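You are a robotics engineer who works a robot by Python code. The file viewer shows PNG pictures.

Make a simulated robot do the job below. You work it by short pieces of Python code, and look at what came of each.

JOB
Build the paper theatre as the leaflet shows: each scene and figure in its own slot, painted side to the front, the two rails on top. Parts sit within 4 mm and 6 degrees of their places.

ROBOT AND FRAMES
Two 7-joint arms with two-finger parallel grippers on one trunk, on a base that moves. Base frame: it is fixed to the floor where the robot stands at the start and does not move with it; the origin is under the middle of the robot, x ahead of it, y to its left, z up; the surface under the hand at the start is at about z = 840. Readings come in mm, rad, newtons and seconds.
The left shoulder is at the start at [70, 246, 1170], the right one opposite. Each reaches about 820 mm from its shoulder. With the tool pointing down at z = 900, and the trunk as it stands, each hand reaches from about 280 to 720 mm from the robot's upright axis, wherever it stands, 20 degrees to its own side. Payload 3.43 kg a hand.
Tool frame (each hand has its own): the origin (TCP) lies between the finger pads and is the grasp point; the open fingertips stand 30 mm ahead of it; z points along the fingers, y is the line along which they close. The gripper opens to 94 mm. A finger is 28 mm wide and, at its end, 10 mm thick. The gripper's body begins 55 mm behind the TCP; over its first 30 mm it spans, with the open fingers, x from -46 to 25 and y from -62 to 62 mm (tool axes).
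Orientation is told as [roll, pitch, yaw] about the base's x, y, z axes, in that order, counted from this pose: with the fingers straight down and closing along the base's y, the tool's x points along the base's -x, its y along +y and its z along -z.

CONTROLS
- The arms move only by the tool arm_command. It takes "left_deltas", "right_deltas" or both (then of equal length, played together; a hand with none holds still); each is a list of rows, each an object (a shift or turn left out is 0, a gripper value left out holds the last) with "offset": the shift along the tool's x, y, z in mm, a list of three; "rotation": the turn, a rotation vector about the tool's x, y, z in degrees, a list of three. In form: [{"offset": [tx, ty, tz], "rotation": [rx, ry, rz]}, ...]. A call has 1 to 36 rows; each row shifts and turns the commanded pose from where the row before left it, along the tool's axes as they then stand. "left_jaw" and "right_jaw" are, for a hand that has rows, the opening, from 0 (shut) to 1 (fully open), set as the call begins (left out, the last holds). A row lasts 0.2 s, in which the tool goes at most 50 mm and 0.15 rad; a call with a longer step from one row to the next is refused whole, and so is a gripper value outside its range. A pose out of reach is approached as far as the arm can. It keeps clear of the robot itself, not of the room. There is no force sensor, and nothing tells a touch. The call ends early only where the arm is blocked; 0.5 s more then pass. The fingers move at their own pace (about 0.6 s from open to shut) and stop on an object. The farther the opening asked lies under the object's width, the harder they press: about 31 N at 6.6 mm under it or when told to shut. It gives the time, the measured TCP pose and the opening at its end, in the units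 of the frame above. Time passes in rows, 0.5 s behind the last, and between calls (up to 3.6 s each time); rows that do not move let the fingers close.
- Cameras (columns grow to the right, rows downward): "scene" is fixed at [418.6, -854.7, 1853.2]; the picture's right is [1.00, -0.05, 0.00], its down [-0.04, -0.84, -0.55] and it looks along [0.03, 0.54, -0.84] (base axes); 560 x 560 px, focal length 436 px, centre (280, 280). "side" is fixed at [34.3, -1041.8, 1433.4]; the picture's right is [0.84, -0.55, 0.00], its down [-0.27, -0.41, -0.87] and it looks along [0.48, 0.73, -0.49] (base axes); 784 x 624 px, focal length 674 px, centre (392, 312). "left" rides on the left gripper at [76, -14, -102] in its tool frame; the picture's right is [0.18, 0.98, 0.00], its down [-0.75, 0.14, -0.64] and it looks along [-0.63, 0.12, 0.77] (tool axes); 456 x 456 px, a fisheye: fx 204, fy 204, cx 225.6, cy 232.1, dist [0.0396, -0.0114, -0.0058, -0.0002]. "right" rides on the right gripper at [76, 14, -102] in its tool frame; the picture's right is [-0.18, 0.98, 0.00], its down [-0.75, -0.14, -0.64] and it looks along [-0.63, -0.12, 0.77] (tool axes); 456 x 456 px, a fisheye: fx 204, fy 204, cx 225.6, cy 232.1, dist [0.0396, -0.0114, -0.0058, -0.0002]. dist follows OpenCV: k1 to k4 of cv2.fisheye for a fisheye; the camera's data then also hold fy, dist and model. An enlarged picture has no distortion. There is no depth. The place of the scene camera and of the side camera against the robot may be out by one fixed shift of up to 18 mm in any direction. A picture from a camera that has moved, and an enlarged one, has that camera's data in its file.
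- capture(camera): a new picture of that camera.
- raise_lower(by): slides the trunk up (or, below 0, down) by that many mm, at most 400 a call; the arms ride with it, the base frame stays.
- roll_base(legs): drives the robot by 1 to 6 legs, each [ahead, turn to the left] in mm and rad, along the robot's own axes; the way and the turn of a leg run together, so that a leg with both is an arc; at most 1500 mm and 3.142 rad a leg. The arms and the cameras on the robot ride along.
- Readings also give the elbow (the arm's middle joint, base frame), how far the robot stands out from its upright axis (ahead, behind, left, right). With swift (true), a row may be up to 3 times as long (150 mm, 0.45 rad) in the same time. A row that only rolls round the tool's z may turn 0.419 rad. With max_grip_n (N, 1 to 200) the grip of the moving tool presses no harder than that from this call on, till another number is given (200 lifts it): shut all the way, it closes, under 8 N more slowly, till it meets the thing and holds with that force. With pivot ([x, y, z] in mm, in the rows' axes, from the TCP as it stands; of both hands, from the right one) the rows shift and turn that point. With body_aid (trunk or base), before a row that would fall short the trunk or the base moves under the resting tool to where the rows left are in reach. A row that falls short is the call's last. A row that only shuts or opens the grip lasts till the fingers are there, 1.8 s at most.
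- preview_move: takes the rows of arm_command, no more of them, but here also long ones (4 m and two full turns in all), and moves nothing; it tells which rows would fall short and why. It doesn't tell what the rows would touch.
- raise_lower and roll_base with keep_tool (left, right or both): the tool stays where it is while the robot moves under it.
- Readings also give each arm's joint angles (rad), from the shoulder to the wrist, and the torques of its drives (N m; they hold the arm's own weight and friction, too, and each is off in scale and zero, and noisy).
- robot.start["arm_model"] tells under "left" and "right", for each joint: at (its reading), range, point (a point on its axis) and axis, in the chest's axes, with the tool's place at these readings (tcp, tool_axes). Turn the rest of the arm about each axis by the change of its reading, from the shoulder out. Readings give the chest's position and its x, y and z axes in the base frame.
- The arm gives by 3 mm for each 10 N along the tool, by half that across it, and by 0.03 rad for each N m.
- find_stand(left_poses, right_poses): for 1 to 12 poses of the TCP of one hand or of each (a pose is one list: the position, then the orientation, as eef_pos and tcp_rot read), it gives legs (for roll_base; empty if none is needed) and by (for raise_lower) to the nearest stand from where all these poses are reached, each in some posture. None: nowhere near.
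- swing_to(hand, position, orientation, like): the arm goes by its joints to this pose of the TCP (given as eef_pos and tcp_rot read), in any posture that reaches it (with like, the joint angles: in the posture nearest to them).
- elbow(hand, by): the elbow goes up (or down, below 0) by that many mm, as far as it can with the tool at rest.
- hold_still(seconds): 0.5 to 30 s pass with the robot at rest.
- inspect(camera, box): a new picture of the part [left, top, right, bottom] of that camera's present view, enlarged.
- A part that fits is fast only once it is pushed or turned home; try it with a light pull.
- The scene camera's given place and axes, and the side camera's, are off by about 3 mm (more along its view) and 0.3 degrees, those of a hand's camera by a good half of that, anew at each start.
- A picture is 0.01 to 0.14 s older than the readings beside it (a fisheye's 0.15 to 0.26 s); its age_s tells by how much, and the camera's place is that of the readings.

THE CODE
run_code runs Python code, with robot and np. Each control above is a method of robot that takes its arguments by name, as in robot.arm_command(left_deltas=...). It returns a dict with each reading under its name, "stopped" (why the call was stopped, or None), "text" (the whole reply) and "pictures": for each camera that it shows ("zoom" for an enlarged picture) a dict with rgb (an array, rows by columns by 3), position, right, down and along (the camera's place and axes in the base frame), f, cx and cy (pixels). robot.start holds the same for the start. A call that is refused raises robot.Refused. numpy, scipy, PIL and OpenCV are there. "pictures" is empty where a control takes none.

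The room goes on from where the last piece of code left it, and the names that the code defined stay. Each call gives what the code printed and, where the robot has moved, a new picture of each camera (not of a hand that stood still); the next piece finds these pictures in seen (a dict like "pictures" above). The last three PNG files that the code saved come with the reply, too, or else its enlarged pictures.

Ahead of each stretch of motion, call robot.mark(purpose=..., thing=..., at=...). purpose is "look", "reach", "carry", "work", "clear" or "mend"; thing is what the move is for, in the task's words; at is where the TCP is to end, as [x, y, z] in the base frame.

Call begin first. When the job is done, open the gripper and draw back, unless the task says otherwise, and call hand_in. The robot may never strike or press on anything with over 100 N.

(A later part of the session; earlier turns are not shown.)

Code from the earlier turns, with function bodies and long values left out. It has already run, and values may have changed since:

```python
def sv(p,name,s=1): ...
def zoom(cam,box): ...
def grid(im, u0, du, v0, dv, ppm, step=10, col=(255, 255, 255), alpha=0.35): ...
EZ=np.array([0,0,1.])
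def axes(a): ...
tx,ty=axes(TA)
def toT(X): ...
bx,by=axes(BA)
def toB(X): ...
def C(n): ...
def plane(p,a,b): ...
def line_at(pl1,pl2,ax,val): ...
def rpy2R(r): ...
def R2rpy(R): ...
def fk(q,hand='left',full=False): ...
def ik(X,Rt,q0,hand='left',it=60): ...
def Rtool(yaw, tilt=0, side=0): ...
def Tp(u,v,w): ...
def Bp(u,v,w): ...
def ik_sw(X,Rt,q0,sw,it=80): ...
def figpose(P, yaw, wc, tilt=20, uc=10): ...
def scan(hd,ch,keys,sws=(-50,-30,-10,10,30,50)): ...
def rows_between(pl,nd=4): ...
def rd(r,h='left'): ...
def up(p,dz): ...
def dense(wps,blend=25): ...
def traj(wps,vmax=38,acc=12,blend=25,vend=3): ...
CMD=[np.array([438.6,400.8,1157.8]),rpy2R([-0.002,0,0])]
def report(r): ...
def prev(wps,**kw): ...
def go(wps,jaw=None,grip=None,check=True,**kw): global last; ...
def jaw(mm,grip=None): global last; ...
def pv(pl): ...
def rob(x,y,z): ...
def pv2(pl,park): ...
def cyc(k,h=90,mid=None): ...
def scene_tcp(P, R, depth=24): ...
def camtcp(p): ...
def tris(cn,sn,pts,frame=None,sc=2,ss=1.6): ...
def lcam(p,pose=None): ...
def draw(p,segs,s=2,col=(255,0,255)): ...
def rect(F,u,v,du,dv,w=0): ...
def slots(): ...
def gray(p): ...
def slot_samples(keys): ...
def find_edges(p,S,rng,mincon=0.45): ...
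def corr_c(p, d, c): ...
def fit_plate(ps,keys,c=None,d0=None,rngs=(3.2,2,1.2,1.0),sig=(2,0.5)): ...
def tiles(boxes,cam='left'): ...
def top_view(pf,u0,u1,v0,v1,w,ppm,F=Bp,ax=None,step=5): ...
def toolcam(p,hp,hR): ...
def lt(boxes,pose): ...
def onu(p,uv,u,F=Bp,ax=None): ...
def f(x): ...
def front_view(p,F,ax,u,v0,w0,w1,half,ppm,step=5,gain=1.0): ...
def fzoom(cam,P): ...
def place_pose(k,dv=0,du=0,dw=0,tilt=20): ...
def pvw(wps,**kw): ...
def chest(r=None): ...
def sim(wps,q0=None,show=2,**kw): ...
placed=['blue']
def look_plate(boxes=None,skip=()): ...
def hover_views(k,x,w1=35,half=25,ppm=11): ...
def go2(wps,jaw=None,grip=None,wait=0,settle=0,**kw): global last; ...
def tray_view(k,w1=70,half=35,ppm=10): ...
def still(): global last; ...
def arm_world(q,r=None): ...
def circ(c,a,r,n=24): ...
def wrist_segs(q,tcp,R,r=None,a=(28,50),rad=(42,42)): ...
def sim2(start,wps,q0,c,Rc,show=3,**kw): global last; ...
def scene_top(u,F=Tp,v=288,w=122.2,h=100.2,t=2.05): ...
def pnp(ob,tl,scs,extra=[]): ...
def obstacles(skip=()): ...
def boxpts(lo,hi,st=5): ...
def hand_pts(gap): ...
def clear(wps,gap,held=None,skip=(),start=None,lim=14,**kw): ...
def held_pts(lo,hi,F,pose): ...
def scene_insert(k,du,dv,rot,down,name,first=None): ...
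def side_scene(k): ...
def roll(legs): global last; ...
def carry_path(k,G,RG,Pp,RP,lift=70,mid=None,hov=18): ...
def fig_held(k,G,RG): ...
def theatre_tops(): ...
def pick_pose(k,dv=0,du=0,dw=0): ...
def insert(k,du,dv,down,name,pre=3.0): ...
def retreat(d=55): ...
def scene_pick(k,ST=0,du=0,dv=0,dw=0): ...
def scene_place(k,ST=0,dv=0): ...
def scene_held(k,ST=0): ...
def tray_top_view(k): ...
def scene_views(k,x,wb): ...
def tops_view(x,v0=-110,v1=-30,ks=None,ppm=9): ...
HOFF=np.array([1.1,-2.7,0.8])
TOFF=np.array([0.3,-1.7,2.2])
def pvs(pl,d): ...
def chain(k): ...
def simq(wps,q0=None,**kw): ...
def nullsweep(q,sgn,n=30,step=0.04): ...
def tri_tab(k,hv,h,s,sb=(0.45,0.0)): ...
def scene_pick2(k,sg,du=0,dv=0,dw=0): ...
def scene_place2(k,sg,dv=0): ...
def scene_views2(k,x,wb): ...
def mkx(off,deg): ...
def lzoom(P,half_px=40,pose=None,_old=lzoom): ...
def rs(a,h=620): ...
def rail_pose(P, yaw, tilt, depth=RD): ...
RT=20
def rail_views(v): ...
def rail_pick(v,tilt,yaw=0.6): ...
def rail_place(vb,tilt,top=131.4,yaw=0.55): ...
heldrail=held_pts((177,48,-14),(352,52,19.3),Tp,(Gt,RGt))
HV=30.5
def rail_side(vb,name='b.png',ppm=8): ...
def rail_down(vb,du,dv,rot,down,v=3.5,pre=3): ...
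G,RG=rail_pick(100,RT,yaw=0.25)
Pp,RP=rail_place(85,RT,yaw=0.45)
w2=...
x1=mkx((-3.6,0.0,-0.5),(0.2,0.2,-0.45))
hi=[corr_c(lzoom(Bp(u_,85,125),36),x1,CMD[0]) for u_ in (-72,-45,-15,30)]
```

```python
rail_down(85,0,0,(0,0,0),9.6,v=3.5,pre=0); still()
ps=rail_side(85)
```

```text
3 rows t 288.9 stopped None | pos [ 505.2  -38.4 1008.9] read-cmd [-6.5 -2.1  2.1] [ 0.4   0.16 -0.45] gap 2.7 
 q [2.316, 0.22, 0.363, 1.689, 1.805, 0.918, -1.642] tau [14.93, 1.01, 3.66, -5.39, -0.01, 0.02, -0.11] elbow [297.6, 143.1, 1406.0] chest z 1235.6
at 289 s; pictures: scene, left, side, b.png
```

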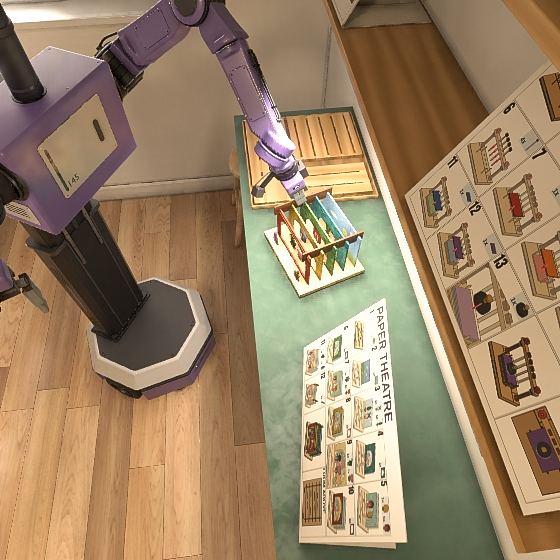

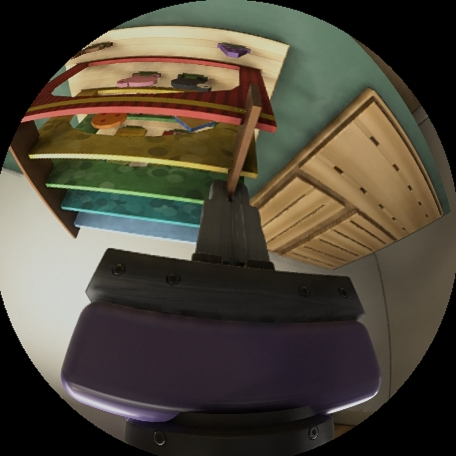

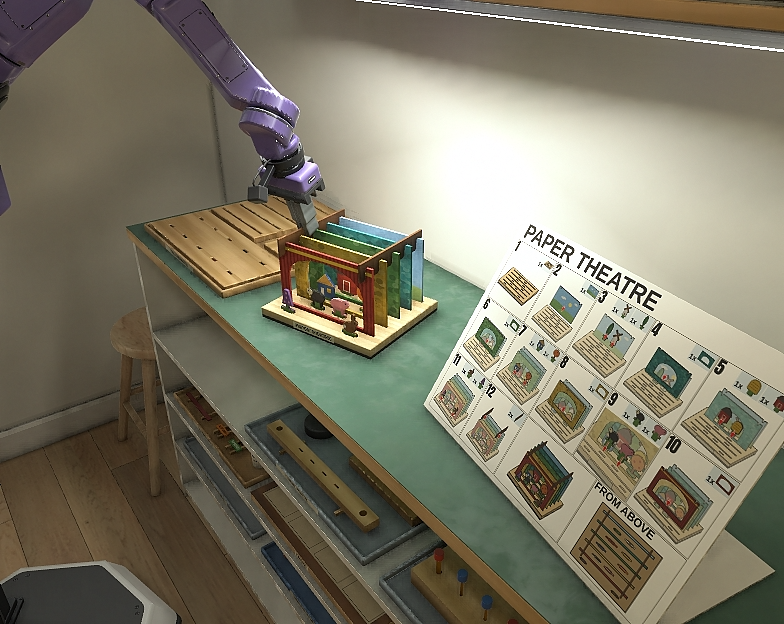

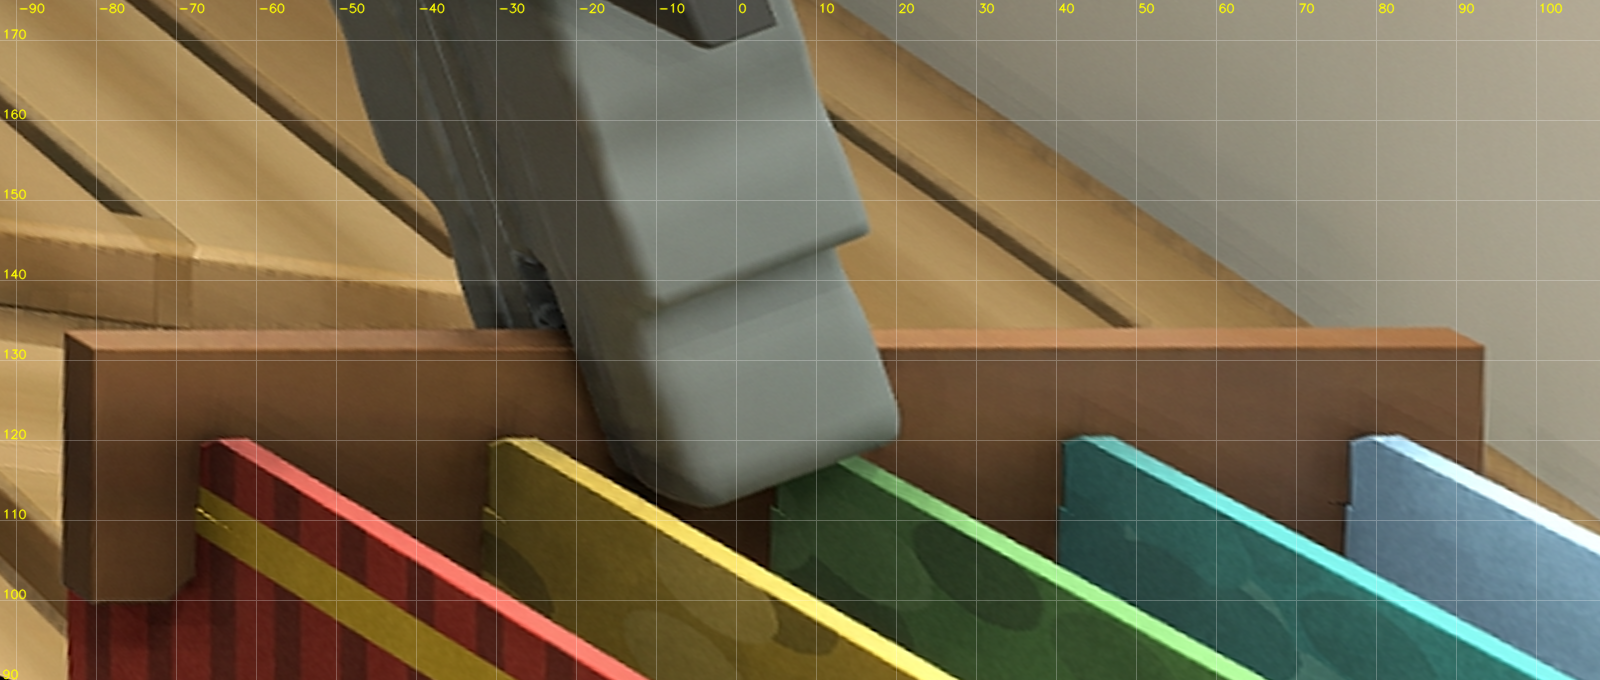

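```python
placed.append('rail1')
X=CMD[0].copy(); R=CMD[1].copy()
E=Bp(-95,85,255)
w=[(X+EZ*40-bx*4,R,25,16),(E,R)]
print(pvw(w)); clear(w,94,skip=('rail1',),lim=15); print(simq(w)[-1].round(2))
robot.mark(purpose='clear',thing='rail',at=list(E))
go2(w,jaw=94.2,wait=1); still()
ps=rail_side(85,'a.png',ppm=6); ps=rail_side(-85,'b.png',ppm=6)
sv(zoom('side',[255,195,445,365])['rgb'],'c.png')
```

```text
(8, 'every row is in reach')
rows 8
   ('finger', 'green') 1:1 2:11
   ('finger', 'yellow') 1:13
[ 2.61  0.2   0.5   1.86  1.9   1.13 -1.68]
9 rows t 292.4 stopped None | pos [ 422.9  -70.4 1117.3] read-cmd [-6.9 -1.6  3.1] [ 0.5   0.2  -0.41] gap 94.1 
 q [2.623, 0.188, 0.508, 1.871, 1.911, 1.143, -1.681] tau [13.12, 2.94, 3.14, -6.57, -0.14, -0.1, -0.01] elbow [231.4, 158.8, 1471.8] chest z 1236.0
at 293 s; pictures: scene, left, side, a.png, b.png, c.png
```

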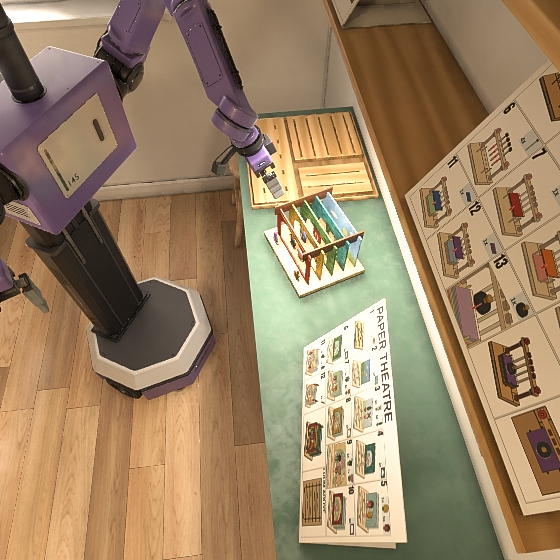

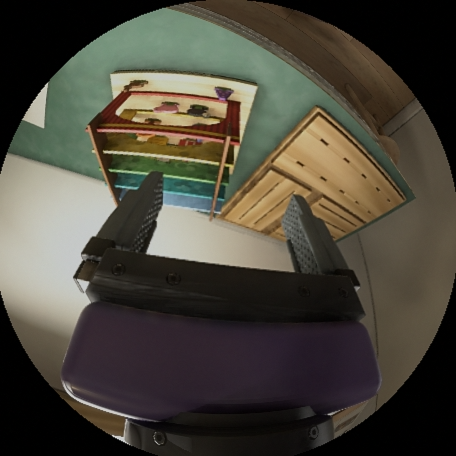

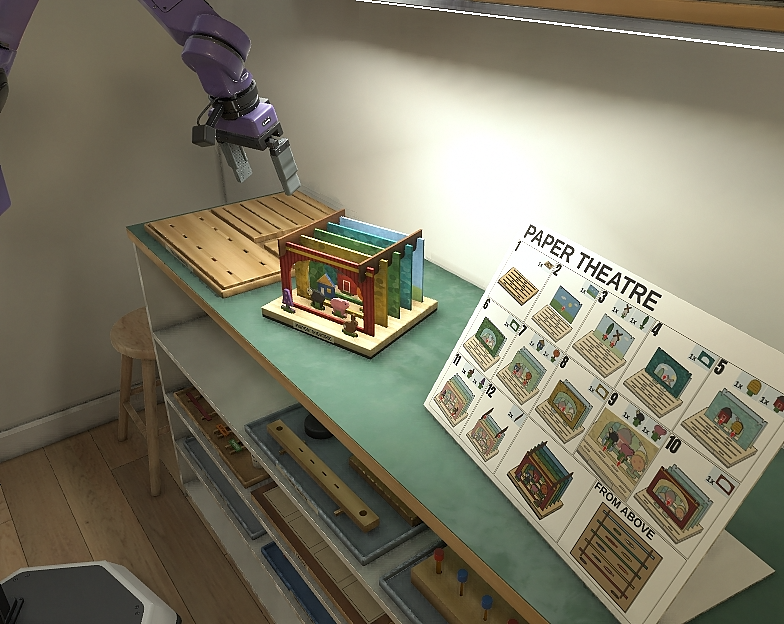

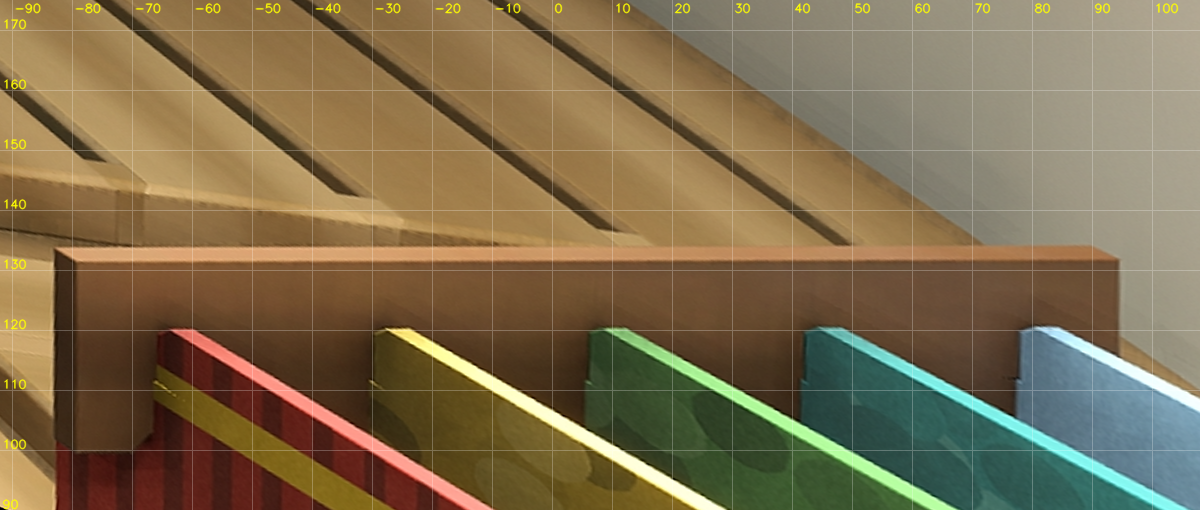

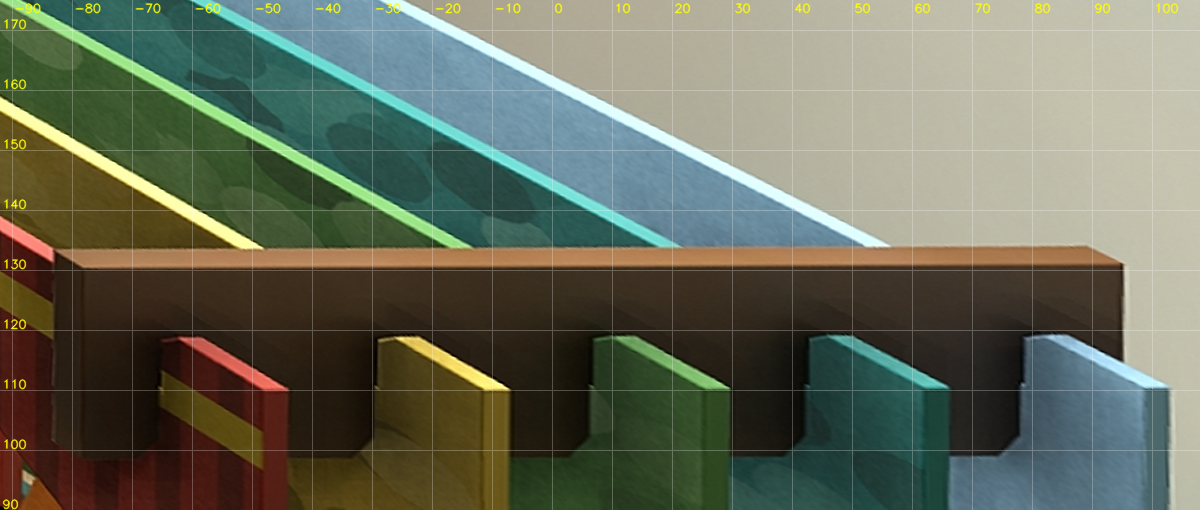

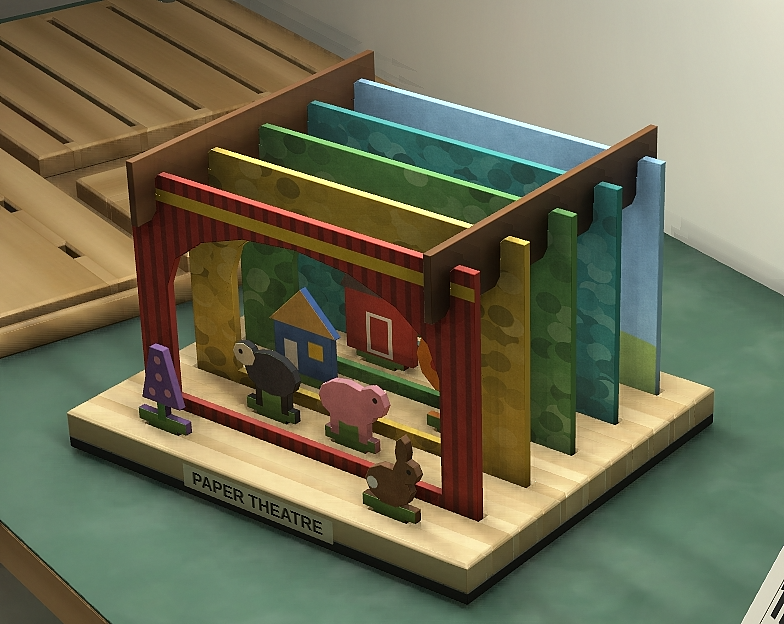

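```python
sv(np.hstack([rs(zoom('scene',[258,180,374,300])['rgb'],700),rs(np.rot90(zoom('left',[80,60,265,230])['rgb'],2).copy(),700)]),'a.png')
```

```text
at 293 s; pictures: a.png
```

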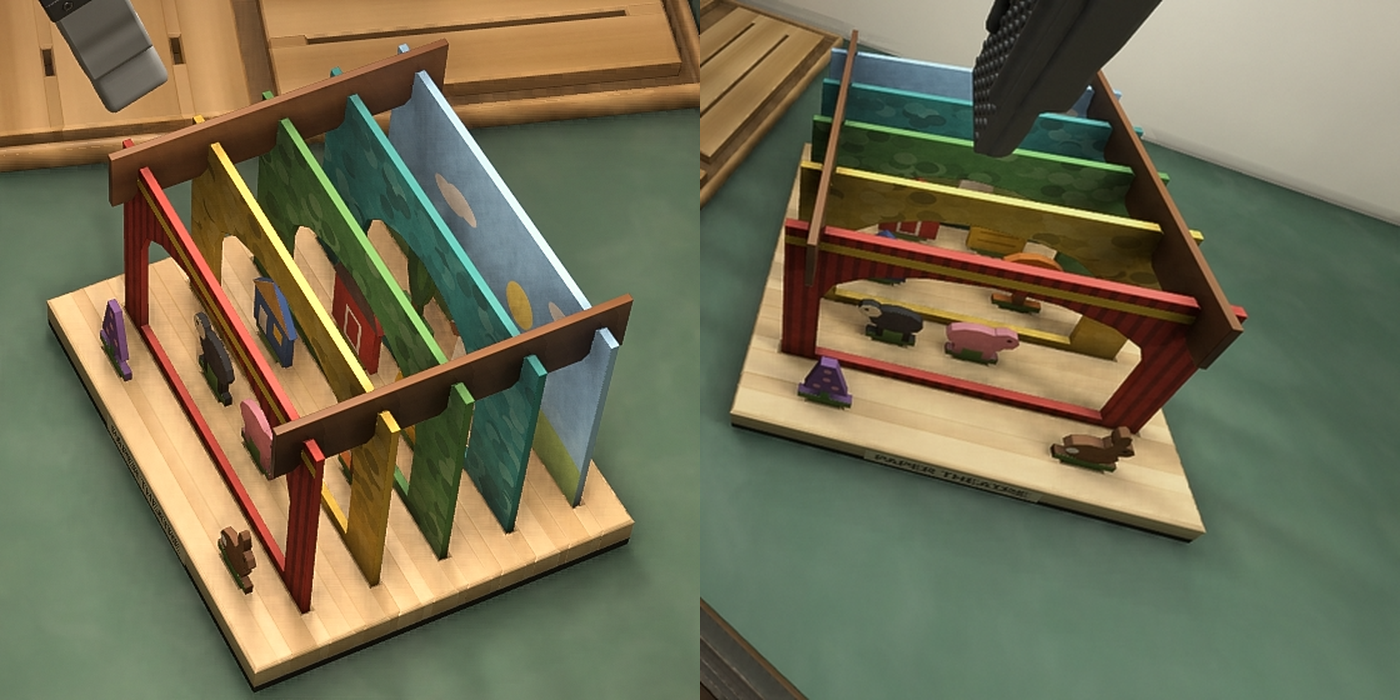

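Request:
hand_in()

```text
Handed in.
```

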